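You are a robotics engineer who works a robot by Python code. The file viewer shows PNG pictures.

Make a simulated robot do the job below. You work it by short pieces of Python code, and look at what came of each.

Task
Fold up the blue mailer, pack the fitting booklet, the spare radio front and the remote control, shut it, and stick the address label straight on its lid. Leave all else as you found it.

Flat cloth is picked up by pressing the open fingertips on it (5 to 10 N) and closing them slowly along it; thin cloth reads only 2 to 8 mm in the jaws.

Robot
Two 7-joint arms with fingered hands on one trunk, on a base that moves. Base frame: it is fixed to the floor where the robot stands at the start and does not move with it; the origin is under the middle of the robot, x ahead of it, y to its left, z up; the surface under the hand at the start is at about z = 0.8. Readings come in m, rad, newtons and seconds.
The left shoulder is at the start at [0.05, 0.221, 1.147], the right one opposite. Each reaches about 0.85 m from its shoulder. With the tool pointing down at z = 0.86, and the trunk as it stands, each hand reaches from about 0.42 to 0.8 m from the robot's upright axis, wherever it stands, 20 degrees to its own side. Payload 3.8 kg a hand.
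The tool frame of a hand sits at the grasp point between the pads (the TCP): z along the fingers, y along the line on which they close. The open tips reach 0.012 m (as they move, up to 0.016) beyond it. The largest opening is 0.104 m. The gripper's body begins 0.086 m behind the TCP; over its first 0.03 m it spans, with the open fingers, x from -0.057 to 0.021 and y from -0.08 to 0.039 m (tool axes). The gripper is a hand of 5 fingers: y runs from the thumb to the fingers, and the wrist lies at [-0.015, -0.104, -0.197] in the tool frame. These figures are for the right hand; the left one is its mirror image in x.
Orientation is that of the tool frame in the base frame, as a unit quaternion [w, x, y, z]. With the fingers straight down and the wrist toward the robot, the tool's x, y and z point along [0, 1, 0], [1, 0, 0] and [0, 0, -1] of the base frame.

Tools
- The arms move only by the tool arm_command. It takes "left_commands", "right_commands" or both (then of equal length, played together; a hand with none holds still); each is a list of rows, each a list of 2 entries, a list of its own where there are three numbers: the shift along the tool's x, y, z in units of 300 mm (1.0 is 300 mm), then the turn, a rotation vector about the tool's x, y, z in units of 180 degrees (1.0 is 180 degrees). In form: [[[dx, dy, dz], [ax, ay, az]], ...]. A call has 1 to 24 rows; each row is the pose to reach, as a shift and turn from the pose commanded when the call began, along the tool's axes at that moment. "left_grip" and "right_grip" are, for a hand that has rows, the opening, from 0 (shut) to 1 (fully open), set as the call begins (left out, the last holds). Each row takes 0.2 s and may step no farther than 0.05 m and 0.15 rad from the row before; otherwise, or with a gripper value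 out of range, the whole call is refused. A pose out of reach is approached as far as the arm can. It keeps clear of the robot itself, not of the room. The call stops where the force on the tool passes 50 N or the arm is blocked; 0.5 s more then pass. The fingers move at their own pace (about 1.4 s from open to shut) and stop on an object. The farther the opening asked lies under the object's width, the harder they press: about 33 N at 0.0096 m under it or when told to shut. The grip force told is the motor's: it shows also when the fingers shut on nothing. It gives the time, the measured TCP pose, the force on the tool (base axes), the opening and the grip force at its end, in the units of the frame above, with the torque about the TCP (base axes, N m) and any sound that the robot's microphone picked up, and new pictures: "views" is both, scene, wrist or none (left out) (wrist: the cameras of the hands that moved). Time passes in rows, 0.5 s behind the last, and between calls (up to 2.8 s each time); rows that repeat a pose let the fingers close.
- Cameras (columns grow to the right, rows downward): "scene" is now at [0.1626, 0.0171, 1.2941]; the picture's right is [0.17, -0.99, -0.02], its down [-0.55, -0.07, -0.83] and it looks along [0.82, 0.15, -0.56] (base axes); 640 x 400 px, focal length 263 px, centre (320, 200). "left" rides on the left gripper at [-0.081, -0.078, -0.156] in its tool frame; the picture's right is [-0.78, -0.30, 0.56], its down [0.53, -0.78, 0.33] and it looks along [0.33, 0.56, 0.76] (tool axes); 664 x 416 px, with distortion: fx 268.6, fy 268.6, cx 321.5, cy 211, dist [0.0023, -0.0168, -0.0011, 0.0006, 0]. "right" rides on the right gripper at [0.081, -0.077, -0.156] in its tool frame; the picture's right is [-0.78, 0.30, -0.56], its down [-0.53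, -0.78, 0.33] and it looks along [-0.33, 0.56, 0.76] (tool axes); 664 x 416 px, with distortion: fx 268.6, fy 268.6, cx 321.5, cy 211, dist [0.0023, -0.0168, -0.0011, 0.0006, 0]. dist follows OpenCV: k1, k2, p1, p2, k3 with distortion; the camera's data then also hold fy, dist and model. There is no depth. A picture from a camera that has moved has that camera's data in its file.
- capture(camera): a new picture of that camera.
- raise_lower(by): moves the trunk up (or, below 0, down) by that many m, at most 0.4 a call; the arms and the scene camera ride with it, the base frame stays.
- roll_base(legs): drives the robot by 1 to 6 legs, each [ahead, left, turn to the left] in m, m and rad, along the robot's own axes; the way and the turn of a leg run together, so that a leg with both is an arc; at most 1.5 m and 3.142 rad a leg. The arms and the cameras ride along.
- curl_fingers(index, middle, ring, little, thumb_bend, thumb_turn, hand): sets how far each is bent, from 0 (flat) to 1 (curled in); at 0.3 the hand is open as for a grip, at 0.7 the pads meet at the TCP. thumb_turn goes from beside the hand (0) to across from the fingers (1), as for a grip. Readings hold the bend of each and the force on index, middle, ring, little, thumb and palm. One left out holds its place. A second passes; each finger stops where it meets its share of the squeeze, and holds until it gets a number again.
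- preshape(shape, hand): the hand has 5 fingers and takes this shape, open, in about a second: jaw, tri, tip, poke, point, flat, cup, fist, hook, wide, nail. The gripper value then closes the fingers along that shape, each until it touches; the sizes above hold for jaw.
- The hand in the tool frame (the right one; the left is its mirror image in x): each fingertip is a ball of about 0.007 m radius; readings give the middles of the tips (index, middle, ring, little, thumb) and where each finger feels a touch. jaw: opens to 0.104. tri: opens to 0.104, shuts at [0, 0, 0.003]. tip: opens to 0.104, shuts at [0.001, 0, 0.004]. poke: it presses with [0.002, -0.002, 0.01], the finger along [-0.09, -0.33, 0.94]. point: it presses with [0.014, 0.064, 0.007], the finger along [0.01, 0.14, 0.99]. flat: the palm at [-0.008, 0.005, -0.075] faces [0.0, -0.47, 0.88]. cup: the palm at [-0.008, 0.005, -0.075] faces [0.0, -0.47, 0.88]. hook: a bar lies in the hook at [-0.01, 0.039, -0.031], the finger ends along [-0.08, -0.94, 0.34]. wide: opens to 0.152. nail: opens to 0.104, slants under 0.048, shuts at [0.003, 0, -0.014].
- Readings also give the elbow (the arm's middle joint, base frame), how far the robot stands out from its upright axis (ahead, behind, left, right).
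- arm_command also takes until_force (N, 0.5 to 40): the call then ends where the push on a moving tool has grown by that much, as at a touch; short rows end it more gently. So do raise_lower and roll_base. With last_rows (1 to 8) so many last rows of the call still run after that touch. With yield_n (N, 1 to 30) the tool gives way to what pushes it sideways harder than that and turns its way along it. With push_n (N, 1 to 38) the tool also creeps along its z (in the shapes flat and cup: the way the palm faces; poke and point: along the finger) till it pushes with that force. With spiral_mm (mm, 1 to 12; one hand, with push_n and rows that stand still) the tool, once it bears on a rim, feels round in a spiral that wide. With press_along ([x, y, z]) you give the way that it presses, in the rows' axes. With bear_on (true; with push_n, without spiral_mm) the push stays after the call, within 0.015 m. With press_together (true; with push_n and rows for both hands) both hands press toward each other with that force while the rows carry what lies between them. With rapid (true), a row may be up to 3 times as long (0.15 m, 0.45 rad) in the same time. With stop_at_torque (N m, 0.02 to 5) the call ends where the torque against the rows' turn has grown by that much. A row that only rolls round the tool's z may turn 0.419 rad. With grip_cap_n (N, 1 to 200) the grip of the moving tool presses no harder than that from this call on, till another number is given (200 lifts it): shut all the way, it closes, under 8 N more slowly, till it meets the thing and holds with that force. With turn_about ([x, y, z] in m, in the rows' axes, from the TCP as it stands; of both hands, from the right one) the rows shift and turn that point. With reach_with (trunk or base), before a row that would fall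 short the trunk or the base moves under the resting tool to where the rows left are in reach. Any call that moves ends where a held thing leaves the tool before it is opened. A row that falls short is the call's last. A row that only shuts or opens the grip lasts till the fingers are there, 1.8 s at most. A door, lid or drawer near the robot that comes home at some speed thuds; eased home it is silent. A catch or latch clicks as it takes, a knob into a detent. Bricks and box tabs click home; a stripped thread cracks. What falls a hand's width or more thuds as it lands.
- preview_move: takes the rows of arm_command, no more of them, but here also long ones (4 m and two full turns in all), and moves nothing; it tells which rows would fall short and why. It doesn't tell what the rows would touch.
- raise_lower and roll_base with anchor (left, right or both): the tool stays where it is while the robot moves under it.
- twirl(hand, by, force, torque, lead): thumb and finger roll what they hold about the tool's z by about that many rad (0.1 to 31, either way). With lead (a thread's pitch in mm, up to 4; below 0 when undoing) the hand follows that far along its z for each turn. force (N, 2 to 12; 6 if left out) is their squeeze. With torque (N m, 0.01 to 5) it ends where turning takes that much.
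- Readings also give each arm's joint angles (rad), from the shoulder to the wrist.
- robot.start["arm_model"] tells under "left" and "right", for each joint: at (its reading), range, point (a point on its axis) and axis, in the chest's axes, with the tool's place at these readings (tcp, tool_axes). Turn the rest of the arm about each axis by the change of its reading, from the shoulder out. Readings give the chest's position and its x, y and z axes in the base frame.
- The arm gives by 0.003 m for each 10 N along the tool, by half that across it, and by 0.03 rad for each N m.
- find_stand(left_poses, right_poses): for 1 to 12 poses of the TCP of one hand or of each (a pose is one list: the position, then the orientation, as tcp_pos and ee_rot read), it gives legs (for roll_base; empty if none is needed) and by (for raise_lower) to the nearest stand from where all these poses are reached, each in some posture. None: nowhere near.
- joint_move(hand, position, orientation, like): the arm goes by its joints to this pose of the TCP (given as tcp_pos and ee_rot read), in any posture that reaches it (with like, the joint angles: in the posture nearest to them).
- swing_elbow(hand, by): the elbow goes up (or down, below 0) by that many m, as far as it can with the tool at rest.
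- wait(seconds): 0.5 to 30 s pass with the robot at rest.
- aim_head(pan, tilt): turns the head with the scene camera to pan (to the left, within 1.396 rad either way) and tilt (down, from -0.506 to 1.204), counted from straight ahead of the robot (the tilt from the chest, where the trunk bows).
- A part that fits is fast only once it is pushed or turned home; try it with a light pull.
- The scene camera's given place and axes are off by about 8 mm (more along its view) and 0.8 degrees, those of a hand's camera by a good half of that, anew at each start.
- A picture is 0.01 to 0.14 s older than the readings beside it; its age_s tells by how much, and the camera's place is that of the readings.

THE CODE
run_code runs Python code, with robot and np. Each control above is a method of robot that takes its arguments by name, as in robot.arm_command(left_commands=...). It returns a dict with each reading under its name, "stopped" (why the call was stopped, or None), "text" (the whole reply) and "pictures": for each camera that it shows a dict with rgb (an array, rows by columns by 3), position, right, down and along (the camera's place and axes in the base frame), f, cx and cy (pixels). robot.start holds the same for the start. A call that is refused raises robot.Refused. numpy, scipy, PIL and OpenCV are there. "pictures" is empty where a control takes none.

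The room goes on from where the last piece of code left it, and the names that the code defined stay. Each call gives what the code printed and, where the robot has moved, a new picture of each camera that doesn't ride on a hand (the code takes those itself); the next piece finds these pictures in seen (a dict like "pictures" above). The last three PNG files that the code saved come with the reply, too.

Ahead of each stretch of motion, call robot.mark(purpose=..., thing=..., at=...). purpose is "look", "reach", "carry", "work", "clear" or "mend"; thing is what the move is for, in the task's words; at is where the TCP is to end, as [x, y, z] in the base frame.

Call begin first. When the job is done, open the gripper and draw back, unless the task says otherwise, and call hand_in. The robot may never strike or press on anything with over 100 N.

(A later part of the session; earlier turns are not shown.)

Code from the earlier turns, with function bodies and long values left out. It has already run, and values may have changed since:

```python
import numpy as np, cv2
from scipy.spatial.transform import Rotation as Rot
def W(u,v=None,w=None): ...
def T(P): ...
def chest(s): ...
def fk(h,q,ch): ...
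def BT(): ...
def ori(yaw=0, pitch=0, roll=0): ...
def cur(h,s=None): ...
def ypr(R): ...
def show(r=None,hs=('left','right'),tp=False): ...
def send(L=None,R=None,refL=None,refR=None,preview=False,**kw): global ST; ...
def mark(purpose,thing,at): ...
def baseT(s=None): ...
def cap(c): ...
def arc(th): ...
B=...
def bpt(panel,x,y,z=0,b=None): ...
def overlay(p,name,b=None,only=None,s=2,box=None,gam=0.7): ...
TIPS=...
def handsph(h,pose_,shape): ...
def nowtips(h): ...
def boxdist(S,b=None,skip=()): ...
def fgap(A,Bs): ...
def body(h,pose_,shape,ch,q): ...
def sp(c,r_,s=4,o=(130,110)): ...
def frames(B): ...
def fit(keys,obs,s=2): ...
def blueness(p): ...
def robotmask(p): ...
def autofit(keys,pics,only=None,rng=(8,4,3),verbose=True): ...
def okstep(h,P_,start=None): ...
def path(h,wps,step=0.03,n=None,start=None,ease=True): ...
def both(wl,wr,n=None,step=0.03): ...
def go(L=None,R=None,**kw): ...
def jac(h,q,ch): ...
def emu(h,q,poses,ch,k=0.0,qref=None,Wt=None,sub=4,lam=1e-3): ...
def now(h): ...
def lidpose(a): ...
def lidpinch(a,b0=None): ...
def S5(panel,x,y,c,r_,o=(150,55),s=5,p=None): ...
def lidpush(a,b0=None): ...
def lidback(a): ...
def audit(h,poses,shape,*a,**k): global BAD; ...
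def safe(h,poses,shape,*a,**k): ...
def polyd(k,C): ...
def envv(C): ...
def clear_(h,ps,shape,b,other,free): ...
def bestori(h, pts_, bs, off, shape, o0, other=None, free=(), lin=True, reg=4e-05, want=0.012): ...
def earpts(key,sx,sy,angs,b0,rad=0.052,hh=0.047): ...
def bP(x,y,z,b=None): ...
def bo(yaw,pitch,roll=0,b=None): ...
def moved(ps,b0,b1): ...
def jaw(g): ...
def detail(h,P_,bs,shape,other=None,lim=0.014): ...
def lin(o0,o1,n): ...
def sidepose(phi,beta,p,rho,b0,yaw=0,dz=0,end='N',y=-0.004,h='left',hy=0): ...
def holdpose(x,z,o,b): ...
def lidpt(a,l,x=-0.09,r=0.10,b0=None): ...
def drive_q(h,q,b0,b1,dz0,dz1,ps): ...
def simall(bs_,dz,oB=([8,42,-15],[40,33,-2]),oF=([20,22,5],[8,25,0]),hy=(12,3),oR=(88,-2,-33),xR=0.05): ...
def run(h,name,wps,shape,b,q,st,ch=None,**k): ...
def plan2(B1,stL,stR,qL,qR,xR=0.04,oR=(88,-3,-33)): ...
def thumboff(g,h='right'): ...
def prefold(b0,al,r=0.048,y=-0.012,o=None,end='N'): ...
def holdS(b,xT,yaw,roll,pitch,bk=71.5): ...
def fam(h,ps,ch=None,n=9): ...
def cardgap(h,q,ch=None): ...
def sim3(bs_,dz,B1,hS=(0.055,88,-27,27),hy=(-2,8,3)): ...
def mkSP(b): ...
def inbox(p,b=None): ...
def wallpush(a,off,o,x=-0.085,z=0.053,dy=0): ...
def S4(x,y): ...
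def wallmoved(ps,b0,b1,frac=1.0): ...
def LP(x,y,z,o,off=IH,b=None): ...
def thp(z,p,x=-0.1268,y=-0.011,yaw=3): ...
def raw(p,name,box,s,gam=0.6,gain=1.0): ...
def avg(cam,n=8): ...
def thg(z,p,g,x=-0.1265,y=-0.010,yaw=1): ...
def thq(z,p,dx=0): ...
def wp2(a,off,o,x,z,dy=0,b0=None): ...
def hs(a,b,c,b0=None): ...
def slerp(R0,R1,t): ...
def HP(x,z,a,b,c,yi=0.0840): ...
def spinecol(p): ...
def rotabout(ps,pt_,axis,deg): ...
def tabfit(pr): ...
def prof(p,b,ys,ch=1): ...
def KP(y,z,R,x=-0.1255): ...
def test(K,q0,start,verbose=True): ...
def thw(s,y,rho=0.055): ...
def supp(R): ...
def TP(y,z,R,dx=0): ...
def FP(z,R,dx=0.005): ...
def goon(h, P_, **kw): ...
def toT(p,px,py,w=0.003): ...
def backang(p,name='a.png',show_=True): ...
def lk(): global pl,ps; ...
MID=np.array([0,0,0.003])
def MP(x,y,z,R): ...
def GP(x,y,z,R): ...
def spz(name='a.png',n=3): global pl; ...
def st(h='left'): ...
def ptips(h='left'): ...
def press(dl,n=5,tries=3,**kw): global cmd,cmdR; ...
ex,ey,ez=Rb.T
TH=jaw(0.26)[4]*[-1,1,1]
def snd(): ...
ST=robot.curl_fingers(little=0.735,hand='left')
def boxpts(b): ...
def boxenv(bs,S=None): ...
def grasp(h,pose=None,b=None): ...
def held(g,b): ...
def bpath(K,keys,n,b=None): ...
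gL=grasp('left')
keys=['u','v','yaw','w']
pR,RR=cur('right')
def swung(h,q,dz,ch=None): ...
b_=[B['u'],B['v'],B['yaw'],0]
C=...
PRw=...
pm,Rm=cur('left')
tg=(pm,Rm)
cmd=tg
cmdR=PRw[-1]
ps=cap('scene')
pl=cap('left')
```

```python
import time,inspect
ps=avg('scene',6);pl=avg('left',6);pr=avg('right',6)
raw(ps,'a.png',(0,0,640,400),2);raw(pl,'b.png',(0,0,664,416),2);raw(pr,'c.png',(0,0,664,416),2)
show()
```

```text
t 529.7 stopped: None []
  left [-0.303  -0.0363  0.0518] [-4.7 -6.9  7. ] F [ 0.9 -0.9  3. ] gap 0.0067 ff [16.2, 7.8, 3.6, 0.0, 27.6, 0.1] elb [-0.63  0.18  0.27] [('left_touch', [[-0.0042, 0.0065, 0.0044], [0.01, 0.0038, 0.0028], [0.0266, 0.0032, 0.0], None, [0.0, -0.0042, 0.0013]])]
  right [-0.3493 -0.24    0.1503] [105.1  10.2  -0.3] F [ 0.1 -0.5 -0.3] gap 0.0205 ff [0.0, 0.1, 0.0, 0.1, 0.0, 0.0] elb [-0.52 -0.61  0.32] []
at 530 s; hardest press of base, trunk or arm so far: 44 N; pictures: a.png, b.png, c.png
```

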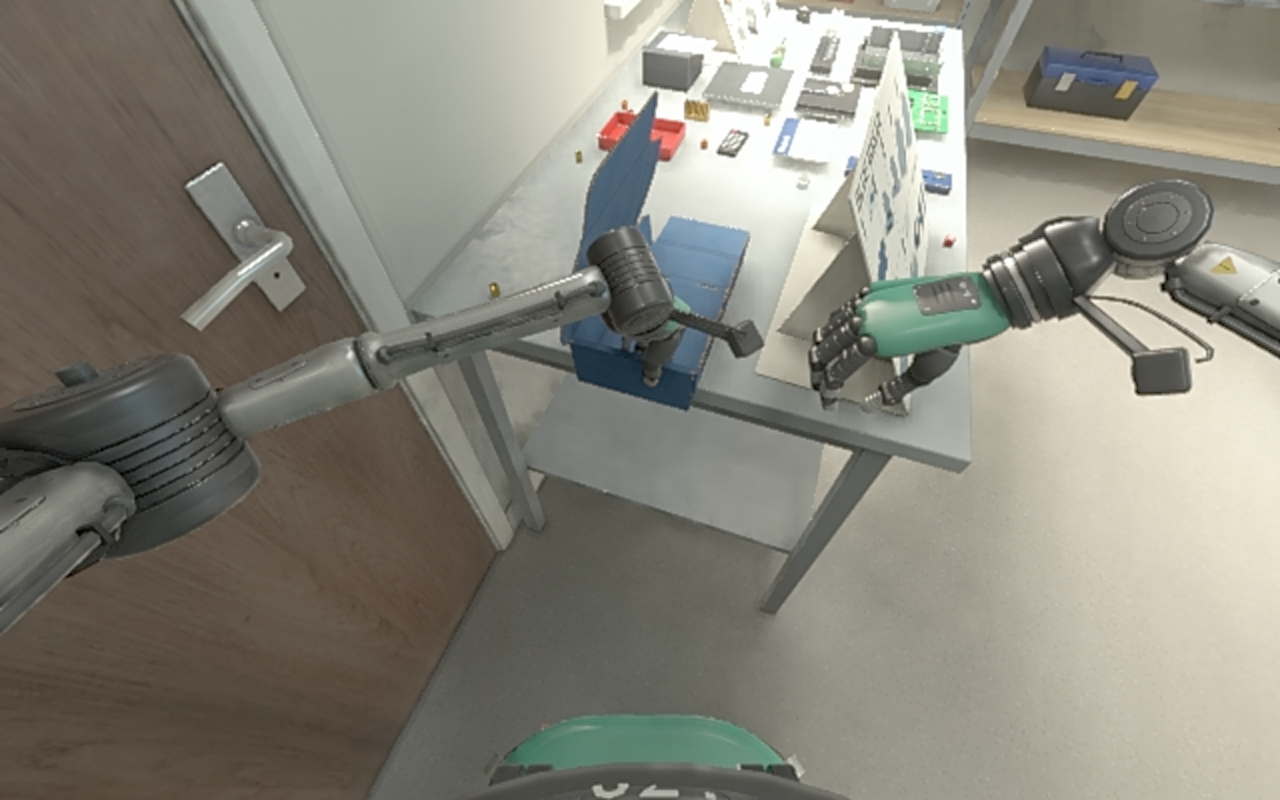

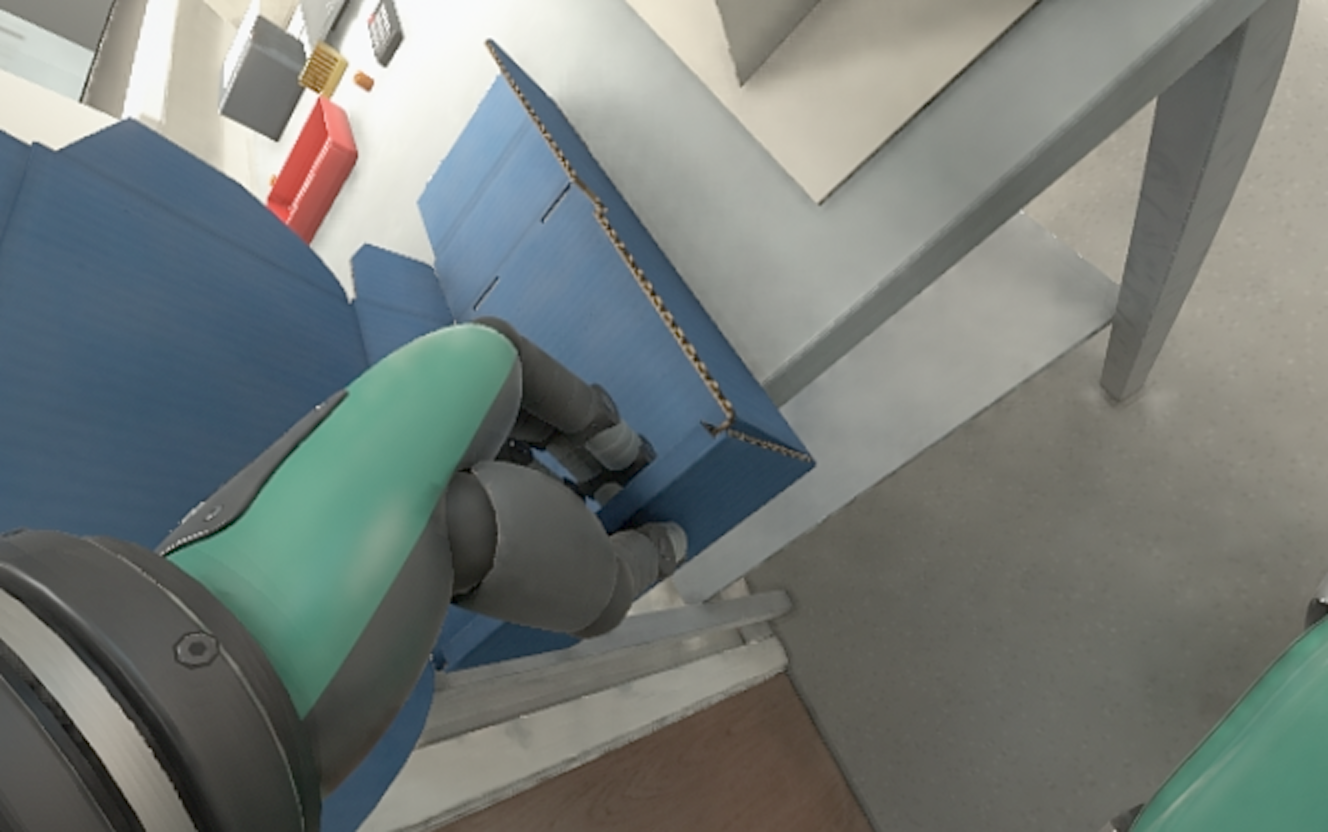

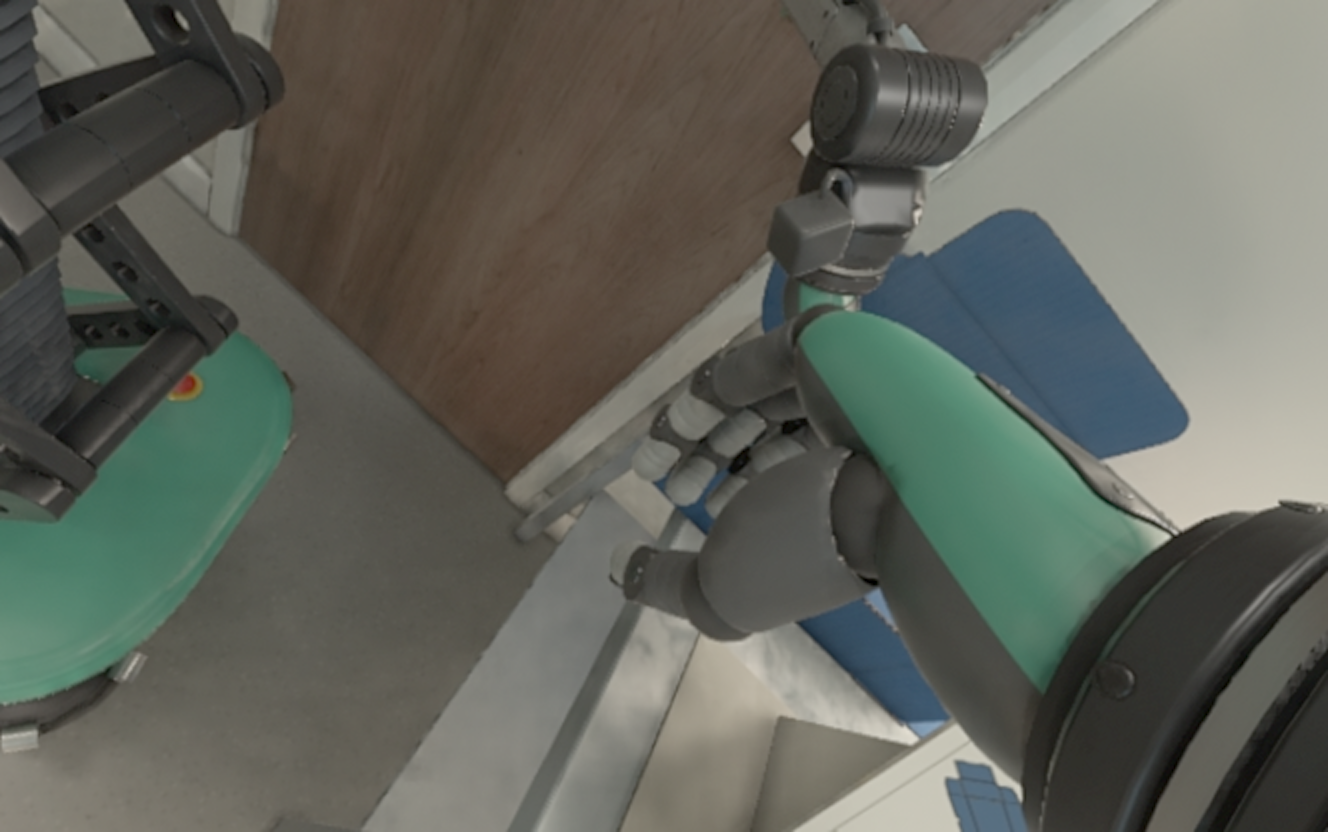

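```python
gL=grasp('left');print(gL[0])
K1=[[B['u'],B['v'],B['yaw'],0],[-0.24,0,-5,0.028],[-0.34,0.02,-22,0.035],[-0.385,0,-42,0.035],[-0.36,-0.01,-70,0.033],[-0.27,0,-90,0.025],[-0.243,0.008,-92,0.002]]
bs=bpath(K1,['u','v','yaw','w'],21);PL=[held(gL,b) for b in bs];print(okstep('left',PL))
q0=swung('left',ST['left_joint angles'],-0.09);print(np.round(ST['left_joint angles'],2),q0.round(2),T(fk('left',q0,chest(ST))[2][3]))
SR=now('right')
S,q=audit('left',PL,nowtips('left'),bs=bs,q0=q0,other=SR,skip=('sN','s1N','s2N','eFN','eBN'))
boxenv(bs,SR)
Q=emu('left',q0,PL,chest(ST),sub=2)
for q_,p in list(zip(Q,PL))[::2]: print(q_.round(2),T(fk('left',q_,chest(ST))[2][3]).round(3),p[0].round(3),ypr(p[1]))
print(TIPS,MID)
```

```text
[-0.11646104 -0.0278616   0.0503    ]
True
[ 1.11  0.36 -1.35  1.56  0.64 -1.26  0.74] [ 0.69  0.13 -0.79  1.55  0.23 -1.44  0.34] [-0.67455237  0.09695764  0.18183196]
left err 0.000 {} min|j6| 1.34 limit j4 0.24 q [ 1.29  0.09 -0.77  0.31  1.28 -1.52 -1.99]
box {'rib': (0.024, 7), 'post': (0.111, 20), 'wall': (0.178, 15), 'handle': (0.126, 14), 'card': (0.055, 17), 'arm': (0.054, 12)}
[ 0.67  0.17 -0.78  1.65  0.25 -1.48  0.33] [-0.683  0.106  0.179] [-0.319 -0.032  0.062] [-6.  -6.9  7. ]
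[ 0.57  0.32 -0.74  1.9   0.35 -1.54  0.26] [-0.721  0.139  0.171] [-0.37  -0.012  0.081] [-11.4  -6.9   7. ]
[ 0.46  0.51 -0.66  2.11  0.48 -1.52  0.15] [-0.771  0.176  0.173] [-0.422  0.015  0.085] [-18.9  -6.9   7. ]
[ 0.36  0.67 -0.56  2.22  0.66 -1.44 -0.  ] [-0.815  0.208  0.188] [-0.461  0.039  0.087] [-27.8  -6.9   7. ]
[ 0.29  0.8  -0.5   2.27  0.83 -1.37 -0.19] [-0.842  0.229  0.206] [-0.487  0.05   0.087] [-38.6  -6.9   7. ]
[ 0.32  0.84 -0.48  2.21  1.01 -1.34 -0.44] [-0.841  0.239  0.217] [-0.486  0.062  0.087] [-50.4  -6.9   7. ]
[ 0.45  0.8  -0.52  2.04  1.17 -1.38 -0.74] [-0.813  0.239  0.22 ] [-0.461  0.077  0.086] [-63.1  -6.9   7. ]
[ 0.6   0.71 -0.58  1.82  1.27 -1.47 -1.02] [-0.772  0.232  0.222] [-0.426  0.09   0.085] [-74.8  -6.9   7. ]
[ 0.8   0.56 -0.65  1.5   1.31 -1.56 -1.31] [-0.712  0.213  0.233] [-0.373  0.103  0.083] [-85.6  -6.9   7. ]
[ 1.04  0.36 -0.73  1.02  1.31 -1.6  -1.62] [-0.642  0.178  0.267] [-0.308  0.115  0.078] [-94.   -6.9   7. ]
[ 1.29  0.09 -0.77  0.31  1.28 -1.52 -1.99] [-0.578  0.118  0.328] [-0.267  0.125  0.054] [-97.   -6.9   7. ]
{'jaw': [[0.006, 0.059, 0.003], [-0.011, 0.059, 0.004], [-0.028, 0.06, 0], [-0.043, 0.057, -0.019], [0, -0.06, 0.002]], 'shut': [[0.006, 0.0125, 0.004], [-0.011, 0.0125, 0.004], [-0.027, 0.0125, 0], [-0.042, 0.015, -0.012], [0, -0.0125, 0.003]], 'point': [[0.014, 0.064, 0], [-0.0095, -0.0087, -0.0544], [-0.0255, -0.0103, -0.0568], [-0.0371, -0.0102, -0.0628], [0.0194, 0.0332, -0.0273]], 'prong': [[0.011, 0.0959, -0.0236], [-0.0113, 0.1054, -0.019], [-0.0319, 0.0965, -0.0248], [-0.0539, 0.0784, -0.0382], [0.0038, -0.0108, 0.005]], 'sh0': [[0.006, 0.007500000000000001, 0.004], [-0.011, 0.007500000000000001, 0.004], [-0.027, 0.007500000000000001, 0.0], [-0.042, 0.009999999999999998, -0.012], [0.0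, -0.0085, 0.003]]} [0.    0.    0.003]
at 530 s; hardest press of base, trunk or arm so far: 44 N; pictures: none, as the robot has not moved
```

```python
mark('carry','blue mailer',PL[-1][0])
ST=robot.swing_elbow(hand='left',by=-0.09);show(hs=('left',))
print(np.round(ST['left_joint angles'],2))
g2=grasp('left');print(g2[0])
PL=[held(gL,b) for b in bs]
S,q=audit('left',PL,nowtips('left'),bs=bs,other=SR,skip=('sN','s1N','s2N','eFN','eBN'))
r=send(L=PL,preview=True)
```

```text
t 531.0 stopped: None []
  left [-0.3028 -0.0362  0.0518] [-4.8 -7.   7.1] F [-0.4 -1.5  4. ] gap 0.0062 ff [17.8, 8.1, 3.1, 0.1, 29.4, 0.1] elb [-0.67  0.1   0.19] [('left_touch', [[-0.0073, 0.0059, 0.0046], [0.01, 0.0037, 0.0028], [0.0254, 0.0015, 0.0006], None, [-0.0001, -0.0031, 0.0005]])]
[ 0.71  0.16 -0.83  1.55  0.27 -1.43  0.38]
[-0.11628915 -0.02775937  0.0503    ]
left err 0.000 {'wall': (0.045, 'elbow', 10)} min|j6| 1.29 limit j4 0.24 q [ 1.3   0.09 -0.8   0.3   1.32 -1.52 -1.99]
every row is in reach
left fingertips at the last pose, as now bent (base frame): [[0.517, 0.241, 0.848], [0.53, 0.231, 0.851], [0.545, 0.223, 0.855], [0.554, 0.213, 0.87], [0.532, 0.252, 0.852]]
at 531 s; hardest press of base, trunk or arm so far: 44 N; pictures: scene
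```

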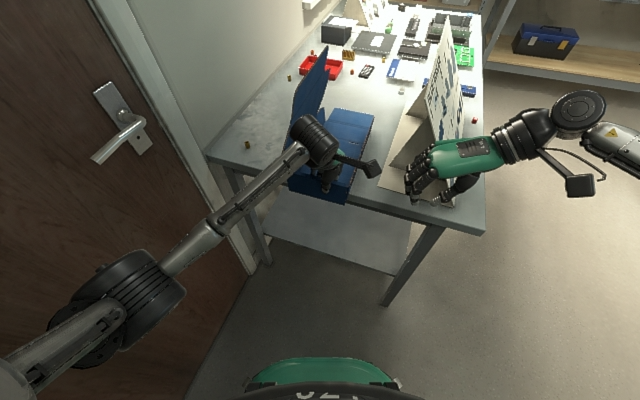

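```python
r=send(L=PL[:4]);show(hs=('left',))
B.update(bs[3]);ps=avg('scene',4);pl=avg('left',4)
overlay(ps,'a.png',s=4,box=(200,20,480,260));overlay(pl,'b.png',s=2)
```

```text
t 532.8 stopped: None []
  left [-3.994e-01 -2.000e-04  8.390e-02] [-14.8  -6.6   7. ] F [ 0.1 -0.1 -0.5] gap 0.0059 ff [18.2, 7.9, 4.3, 0.1, 30.2, 0.0] elb [-0.75  0.17  0.18] [('left_touch', [[-0.0093, 0.0057, 0.0025], [0.0108, 0.0044, 0.0029], [0.0276, 0.0021, -0.0001], None, [-0.0002, -0.004, 0.0022]])]
at 533 s; hardest press of base, trunk or arm so far: 44 N; pictures: scene, a.png, b.png
```

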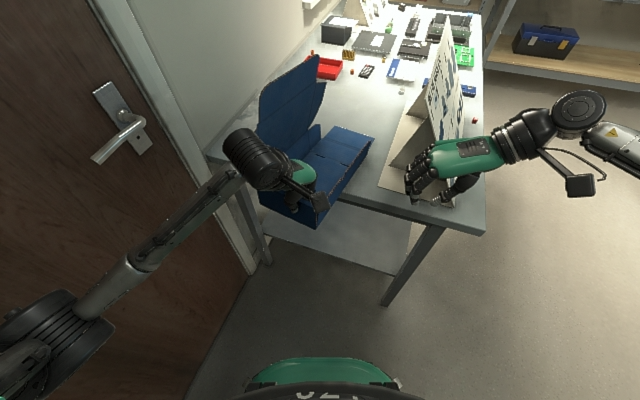

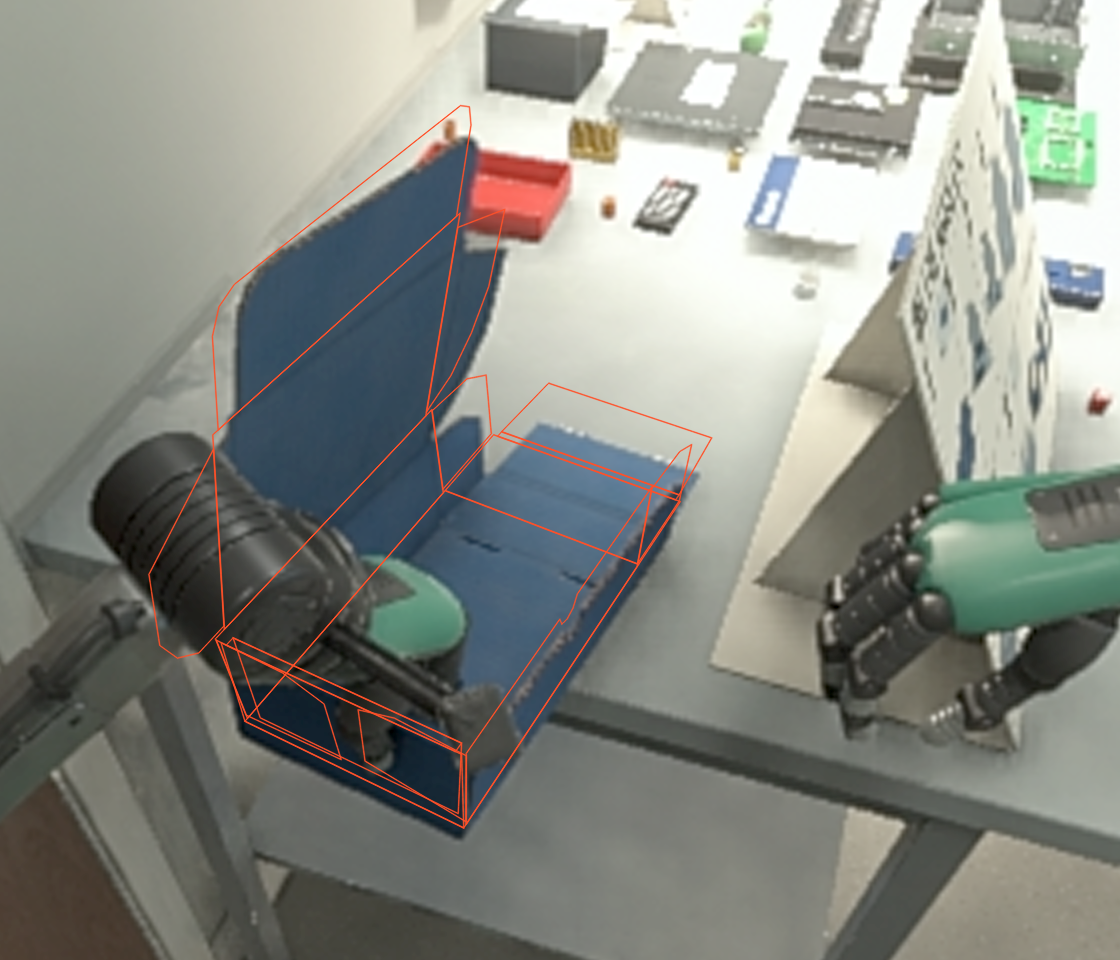

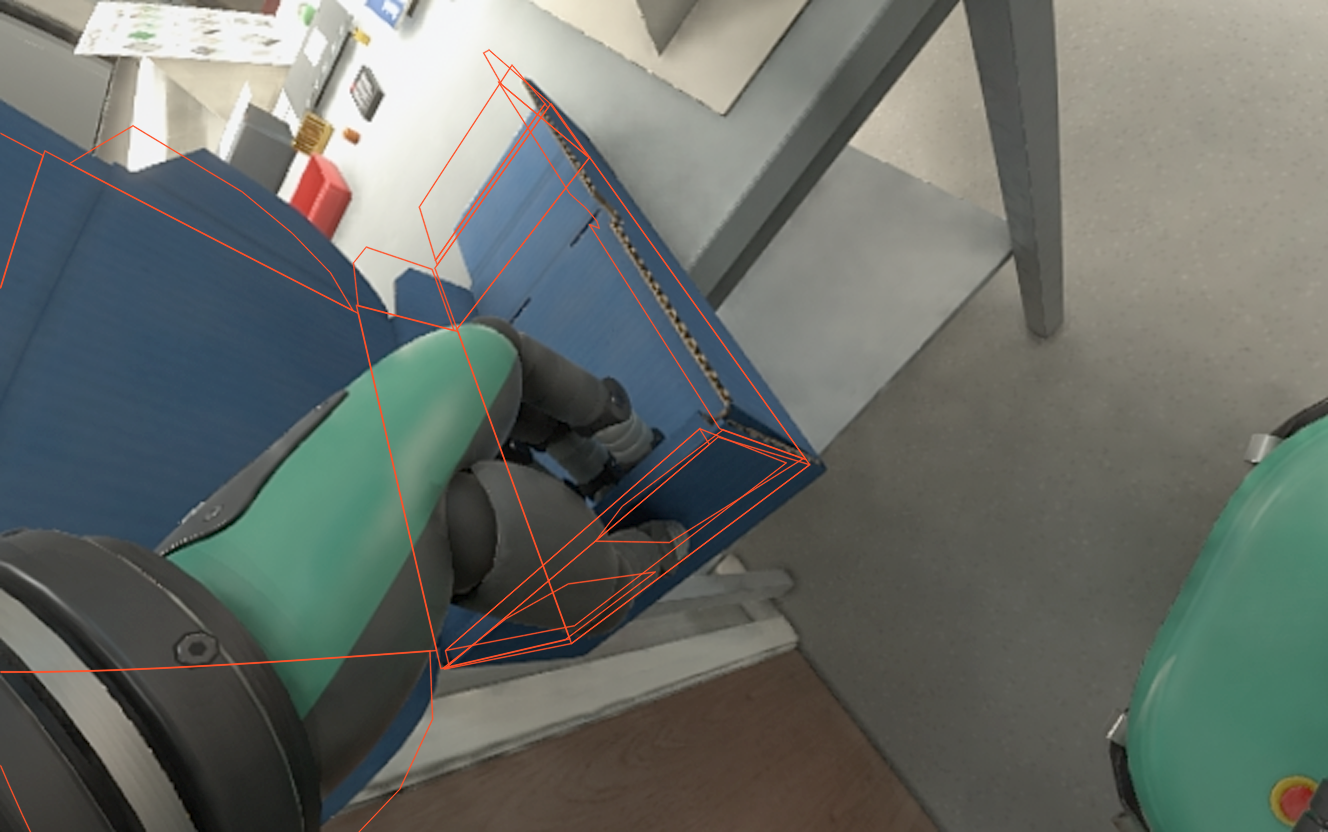

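```python
B['ty']=7;B['w']=0.018
autofit(['u','v','yaw','w','tx','ty','sF'],[ps,pl],rng=(10,6,4,3))
overlay(ps,'a.png',s=4,box=(200,20,480,260));overlay(pl,'b.png',s=2)
for k,x,y in [('base',0.117,-0.075),('base',0.117,0.075),('s2F',0.264,-0.068),('s2F',0.264,0.068),('base',-0.117,-0.075),('base',-0.117,0.075)]: print(k,bpt(k,x,y).round(4))
print(grasp('left')[0], ypr(grasp('left')[1]), ypr(gL[1]));print(T([0,0,0.8]),np.degrees(TH))
```

```text
{'u': -0.286, 'v': 0.0059, 'yaw': -9.1, 'w': 0.022, 'tx': 0.4, 'ty': 6.0, 'sF': 3.0} n [169, 196] med 0.53
base [-0.1829 -0.0866  0.012 ]
base [-0.1593  0.0615  0.0107]
s2F [-0.0368 -0.1029  0.0044]
s2F [-0.0154  0.0314  0.0032]
base [-0.4127 -0.0498  0.0363]
base [-0.3891  0.0983  0.035 ]
[-0.11663487 -0.02438723  0.04836623] [-4.9 -0.6  8.1] [-5.  -6.9  7. ]
[-0.59641349 -0.35568982  0.        ] [-0.         -1.25420461  0.15699044]
at 533 s; hardest press of base, trunk or arm so far: 44 N; pictures: a.png, b.png
```

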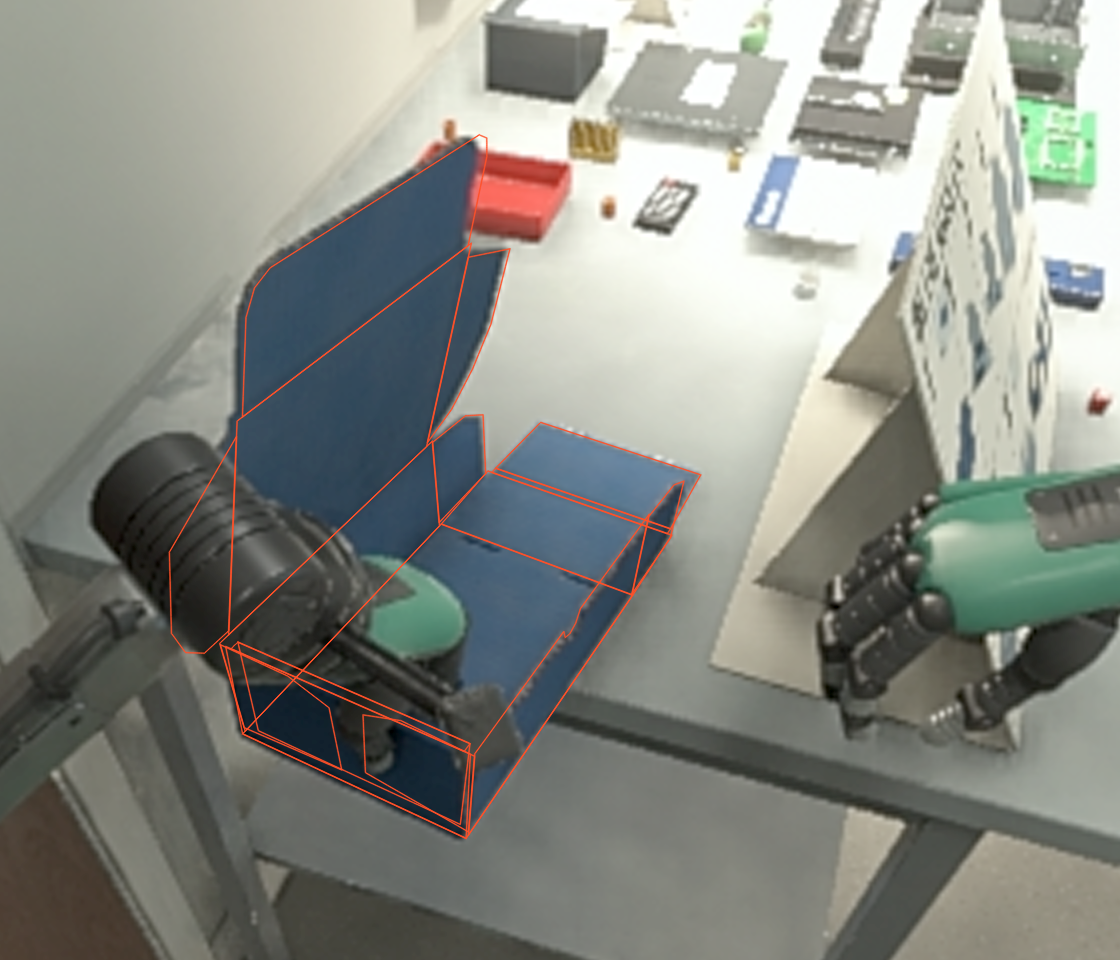

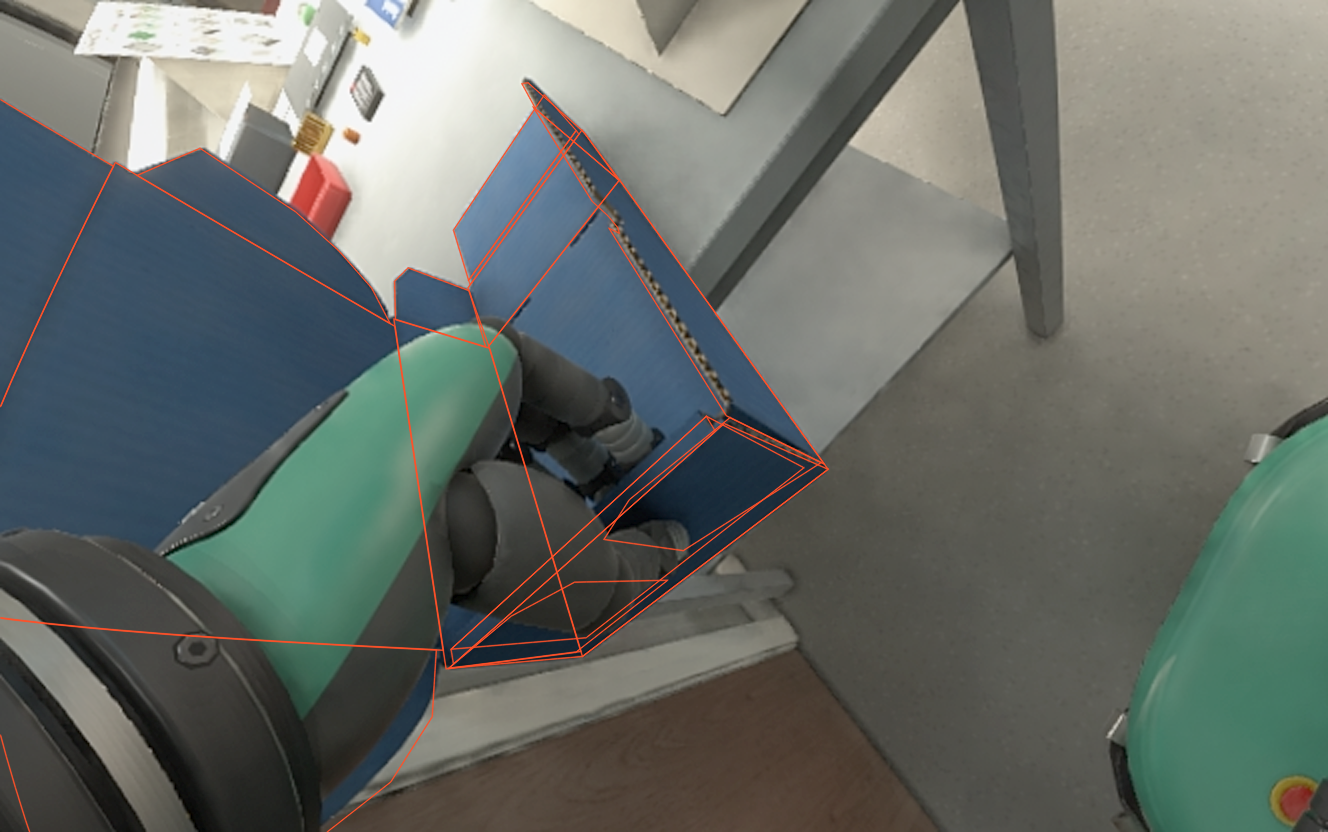

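```python
TH_thumb=TH;TH=float(np.arctan2(BT()[1,0],BT()[0,0]));print(np.degrees(TH),baseT())
gL=grasp('left')
K1=[[B['u'],B['v'],B['yaw'],B['w'],B['ty'],B['tx']],[-0.34,0.02,-20,0.045,-3,0],[-0.365,0.012,-28,0.05,-5,0]]
bs=bpath(K1,['u','v','yaw','w','ty','tx'],4);PL=[held(gL,b) for b in bs];print(okstep('left',PL))
S,q=audit('left',PL,nowtips('left'),bs=bs,other=SR,skip=('sN','s1N','s2N','eFN','eBN'));boxenv(bs,SR);print(bpt('s2F',0.264,-0.068,0,bs[-1]),ypr(PL[-1][1]))
r=send(L=PL,preview=True)
```

```text
-30.950000000000003 [-0.79689219 -0.19968087 19.89191455]
True
left err 0.000 {'wall': (0.045, 'elbow', 3)} min|j6| 1.06 limit j4 0.14 q [ 0.18  0.96 -0.51  2.37  0.71 -1.06 -0.02]
box {'rib': (0.025, 2), 'post': (0.163, 0), 'wall': (0.22, 3), 'handle': (0.152, 3), 'card': (0.116, 3), 'arm': (0.096, 3)}
[-0.16543262 -0.17188755  0.0766334 ] [-32.2   3.6  10.8]
every row is in reach
left fingertips at the last pose, as now bent (base frame): [[0.301, 0.273, 0.885], [0.318, 0.283, 0.889], [0.33, 0.291, 0.895], [0.341, 0.298, 0.91], [0.299, 0.292, 0.887]]
at 533 s; hardest press of base, trunk or arm so far: 44 N; pictures: scene
```

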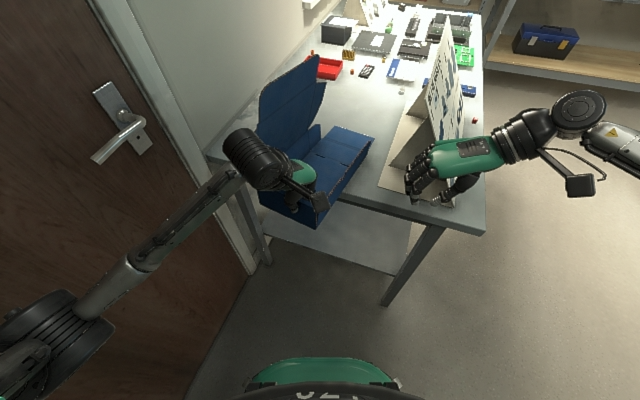

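```python
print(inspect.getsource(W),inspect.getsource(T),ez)
_BT=BT().copy()
def BT(): return _BT
def tl(b,up,roll=0):
    a=np.radians(b['yaw']);return dict(b,tx=up*np.sin(a)+roll*np.cos(a),ty=-up*np.cos(a)+roll*np.sin(a))
K1=[[B['u'],B['v'],B['yaw'],B['w'],-6],[-0.33,0.02,-16,0.04,1],[-0.36,0.025,-22,0.05,6]]
bs=[tl(b,b['up']) for b in bpath(K1,['u','v','yaw','w','up'],4)];PL=[held(gL,b) for b in bs];print(okstep('left',PL))
S,q=audit('left',PL,nowtips('left'),bs=bs,other=SR,skip=('sN','s1N','s2N','eFN','eBN'));boxenv(bs,SR);print(bpt('s2F',0.264,-0.068,0,bs[-1]),ypr(PL[-1][1]))
if not BAD:
    r=go(L=PL);show(hs=('left',))
    B.update({k:bs[-1][k] for k in B});ps=avg('scene',4);pl=avg('left',4)
    overlay(ps,'a.png',s=4,box=(200,20,480,260));overlay(pl,'b.png',s=2)
```

```text
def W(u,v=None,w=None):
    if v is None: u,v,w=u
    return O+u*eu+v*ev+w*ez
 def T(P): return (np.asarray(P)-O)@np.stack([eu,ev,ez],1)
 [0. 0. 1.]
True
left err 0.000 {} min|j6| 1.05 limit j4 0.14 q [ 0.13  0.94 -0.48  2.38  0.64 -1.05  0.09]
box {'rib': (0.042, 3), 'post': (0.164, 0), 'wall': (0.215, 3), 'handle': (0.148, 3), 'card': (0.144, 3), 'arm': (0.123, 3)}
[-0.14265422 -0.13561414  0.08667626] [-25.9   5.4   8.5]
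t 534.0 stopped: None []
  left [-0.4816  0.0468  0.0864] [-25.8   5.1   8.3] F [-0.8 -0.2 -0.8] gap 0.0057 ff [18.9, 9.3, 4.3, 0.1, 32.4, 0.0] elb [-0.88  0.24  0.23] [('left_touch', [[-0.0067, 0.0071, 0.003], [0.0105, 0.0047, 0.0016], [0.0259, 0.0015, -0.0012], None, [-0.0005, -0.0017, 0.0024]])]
at 534 s; hardest press of base, trunk or arm so far: 44 N; pictures: scene, a.png, b.png
```

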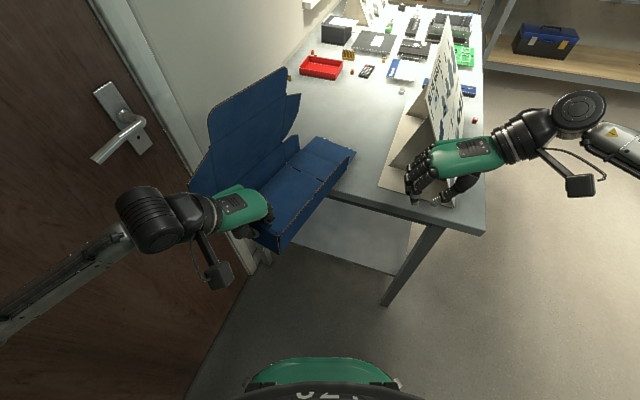

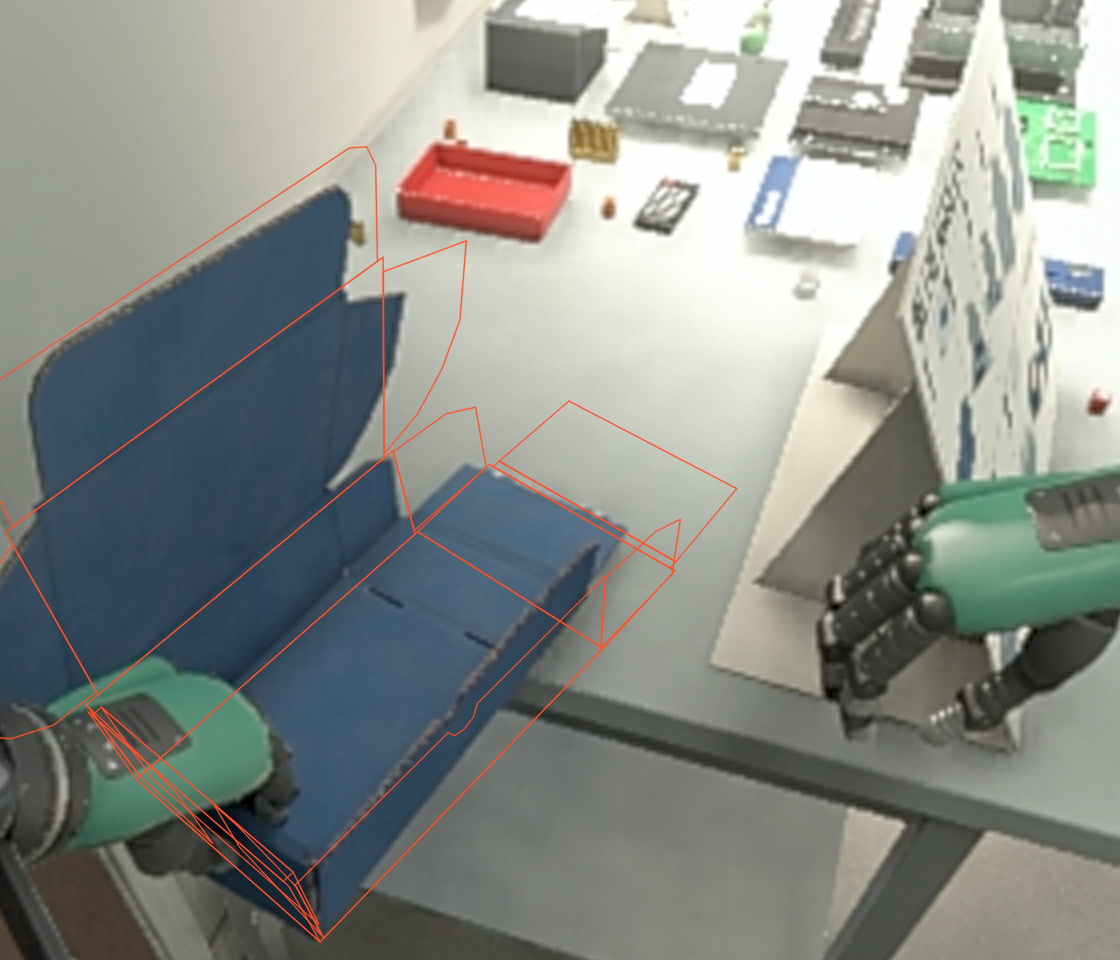

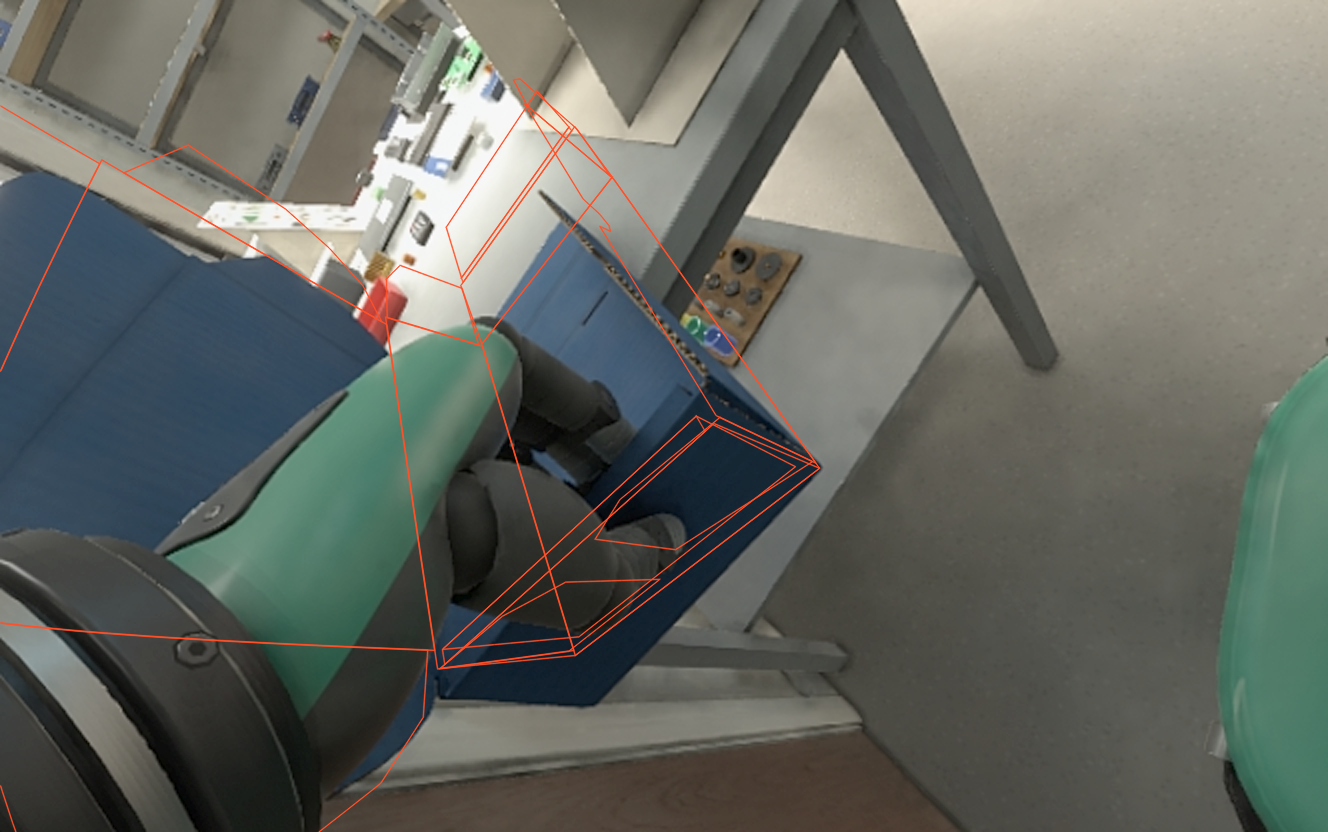

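```python
B.update(u=-0.372,v=0.04,yaw=-11,w=0.022,tx=1,ty=6)
autofit(['u','v','yaw','w','tx','ty','sF'],[ps,pl],rng=(14,10,6,4,3))
overlay(ps,'a.png',s=4,box=(160,40,480,280));overlay(pl,'b.png',s=2)
for k,x,y in [('base',0.117,-0.075),('base',0.117,0.075),('s2F',0.264,-0.068),('s2F',0.264,0.068),('base',-0.117,-0.075),('base',-0.117,0.075)]: print(k,bpt(k,x,y).round(4))
print(grasp('left')[0], ypr(grasp('left')[1]), ypr(gL[1]));st('left')
```

```text
{'u': -0.3713, 'v': 0.05, 'yaw': -10.5, 'w': 0.0332, 'tx': 3.3, 'ty': 5.4, 'sF': 2.9} n [214, 135] med 0.78
base [-0.2704 -0.0443  0.0197]
base [-0.2432  0.103   0.0256]
s2F [-0.1247 -0.0638  0.0122]
s2F [-0.1     0.0698  0.0176]
base [-0.4994 -0.003   0.0437]
base [-0.4722  0.1444  0.0497]
[-0.11266584 -0.02111547  0.04122843] [-14.6  11.5   7.6] [-4.9 -0.6  8.1]
tips [[-101.3, -30.0, 38.4], [-101.3, -12.8, 41.2], [-99.4, 2.8, 48.0], [-97.6, 16.3, 60.9], [-119.7, -20.4, 38.2]]
touch [[-107.0, -29.2, 38.8], [-105.3, -12.2, 42.0], [-105.1, 3.2, 46.1], None, [-113.9, -21.0, 38.5]]
at 534 s; hardest press of base, trunk or arm so far: 44 N; pictures: a.png, b.png
```

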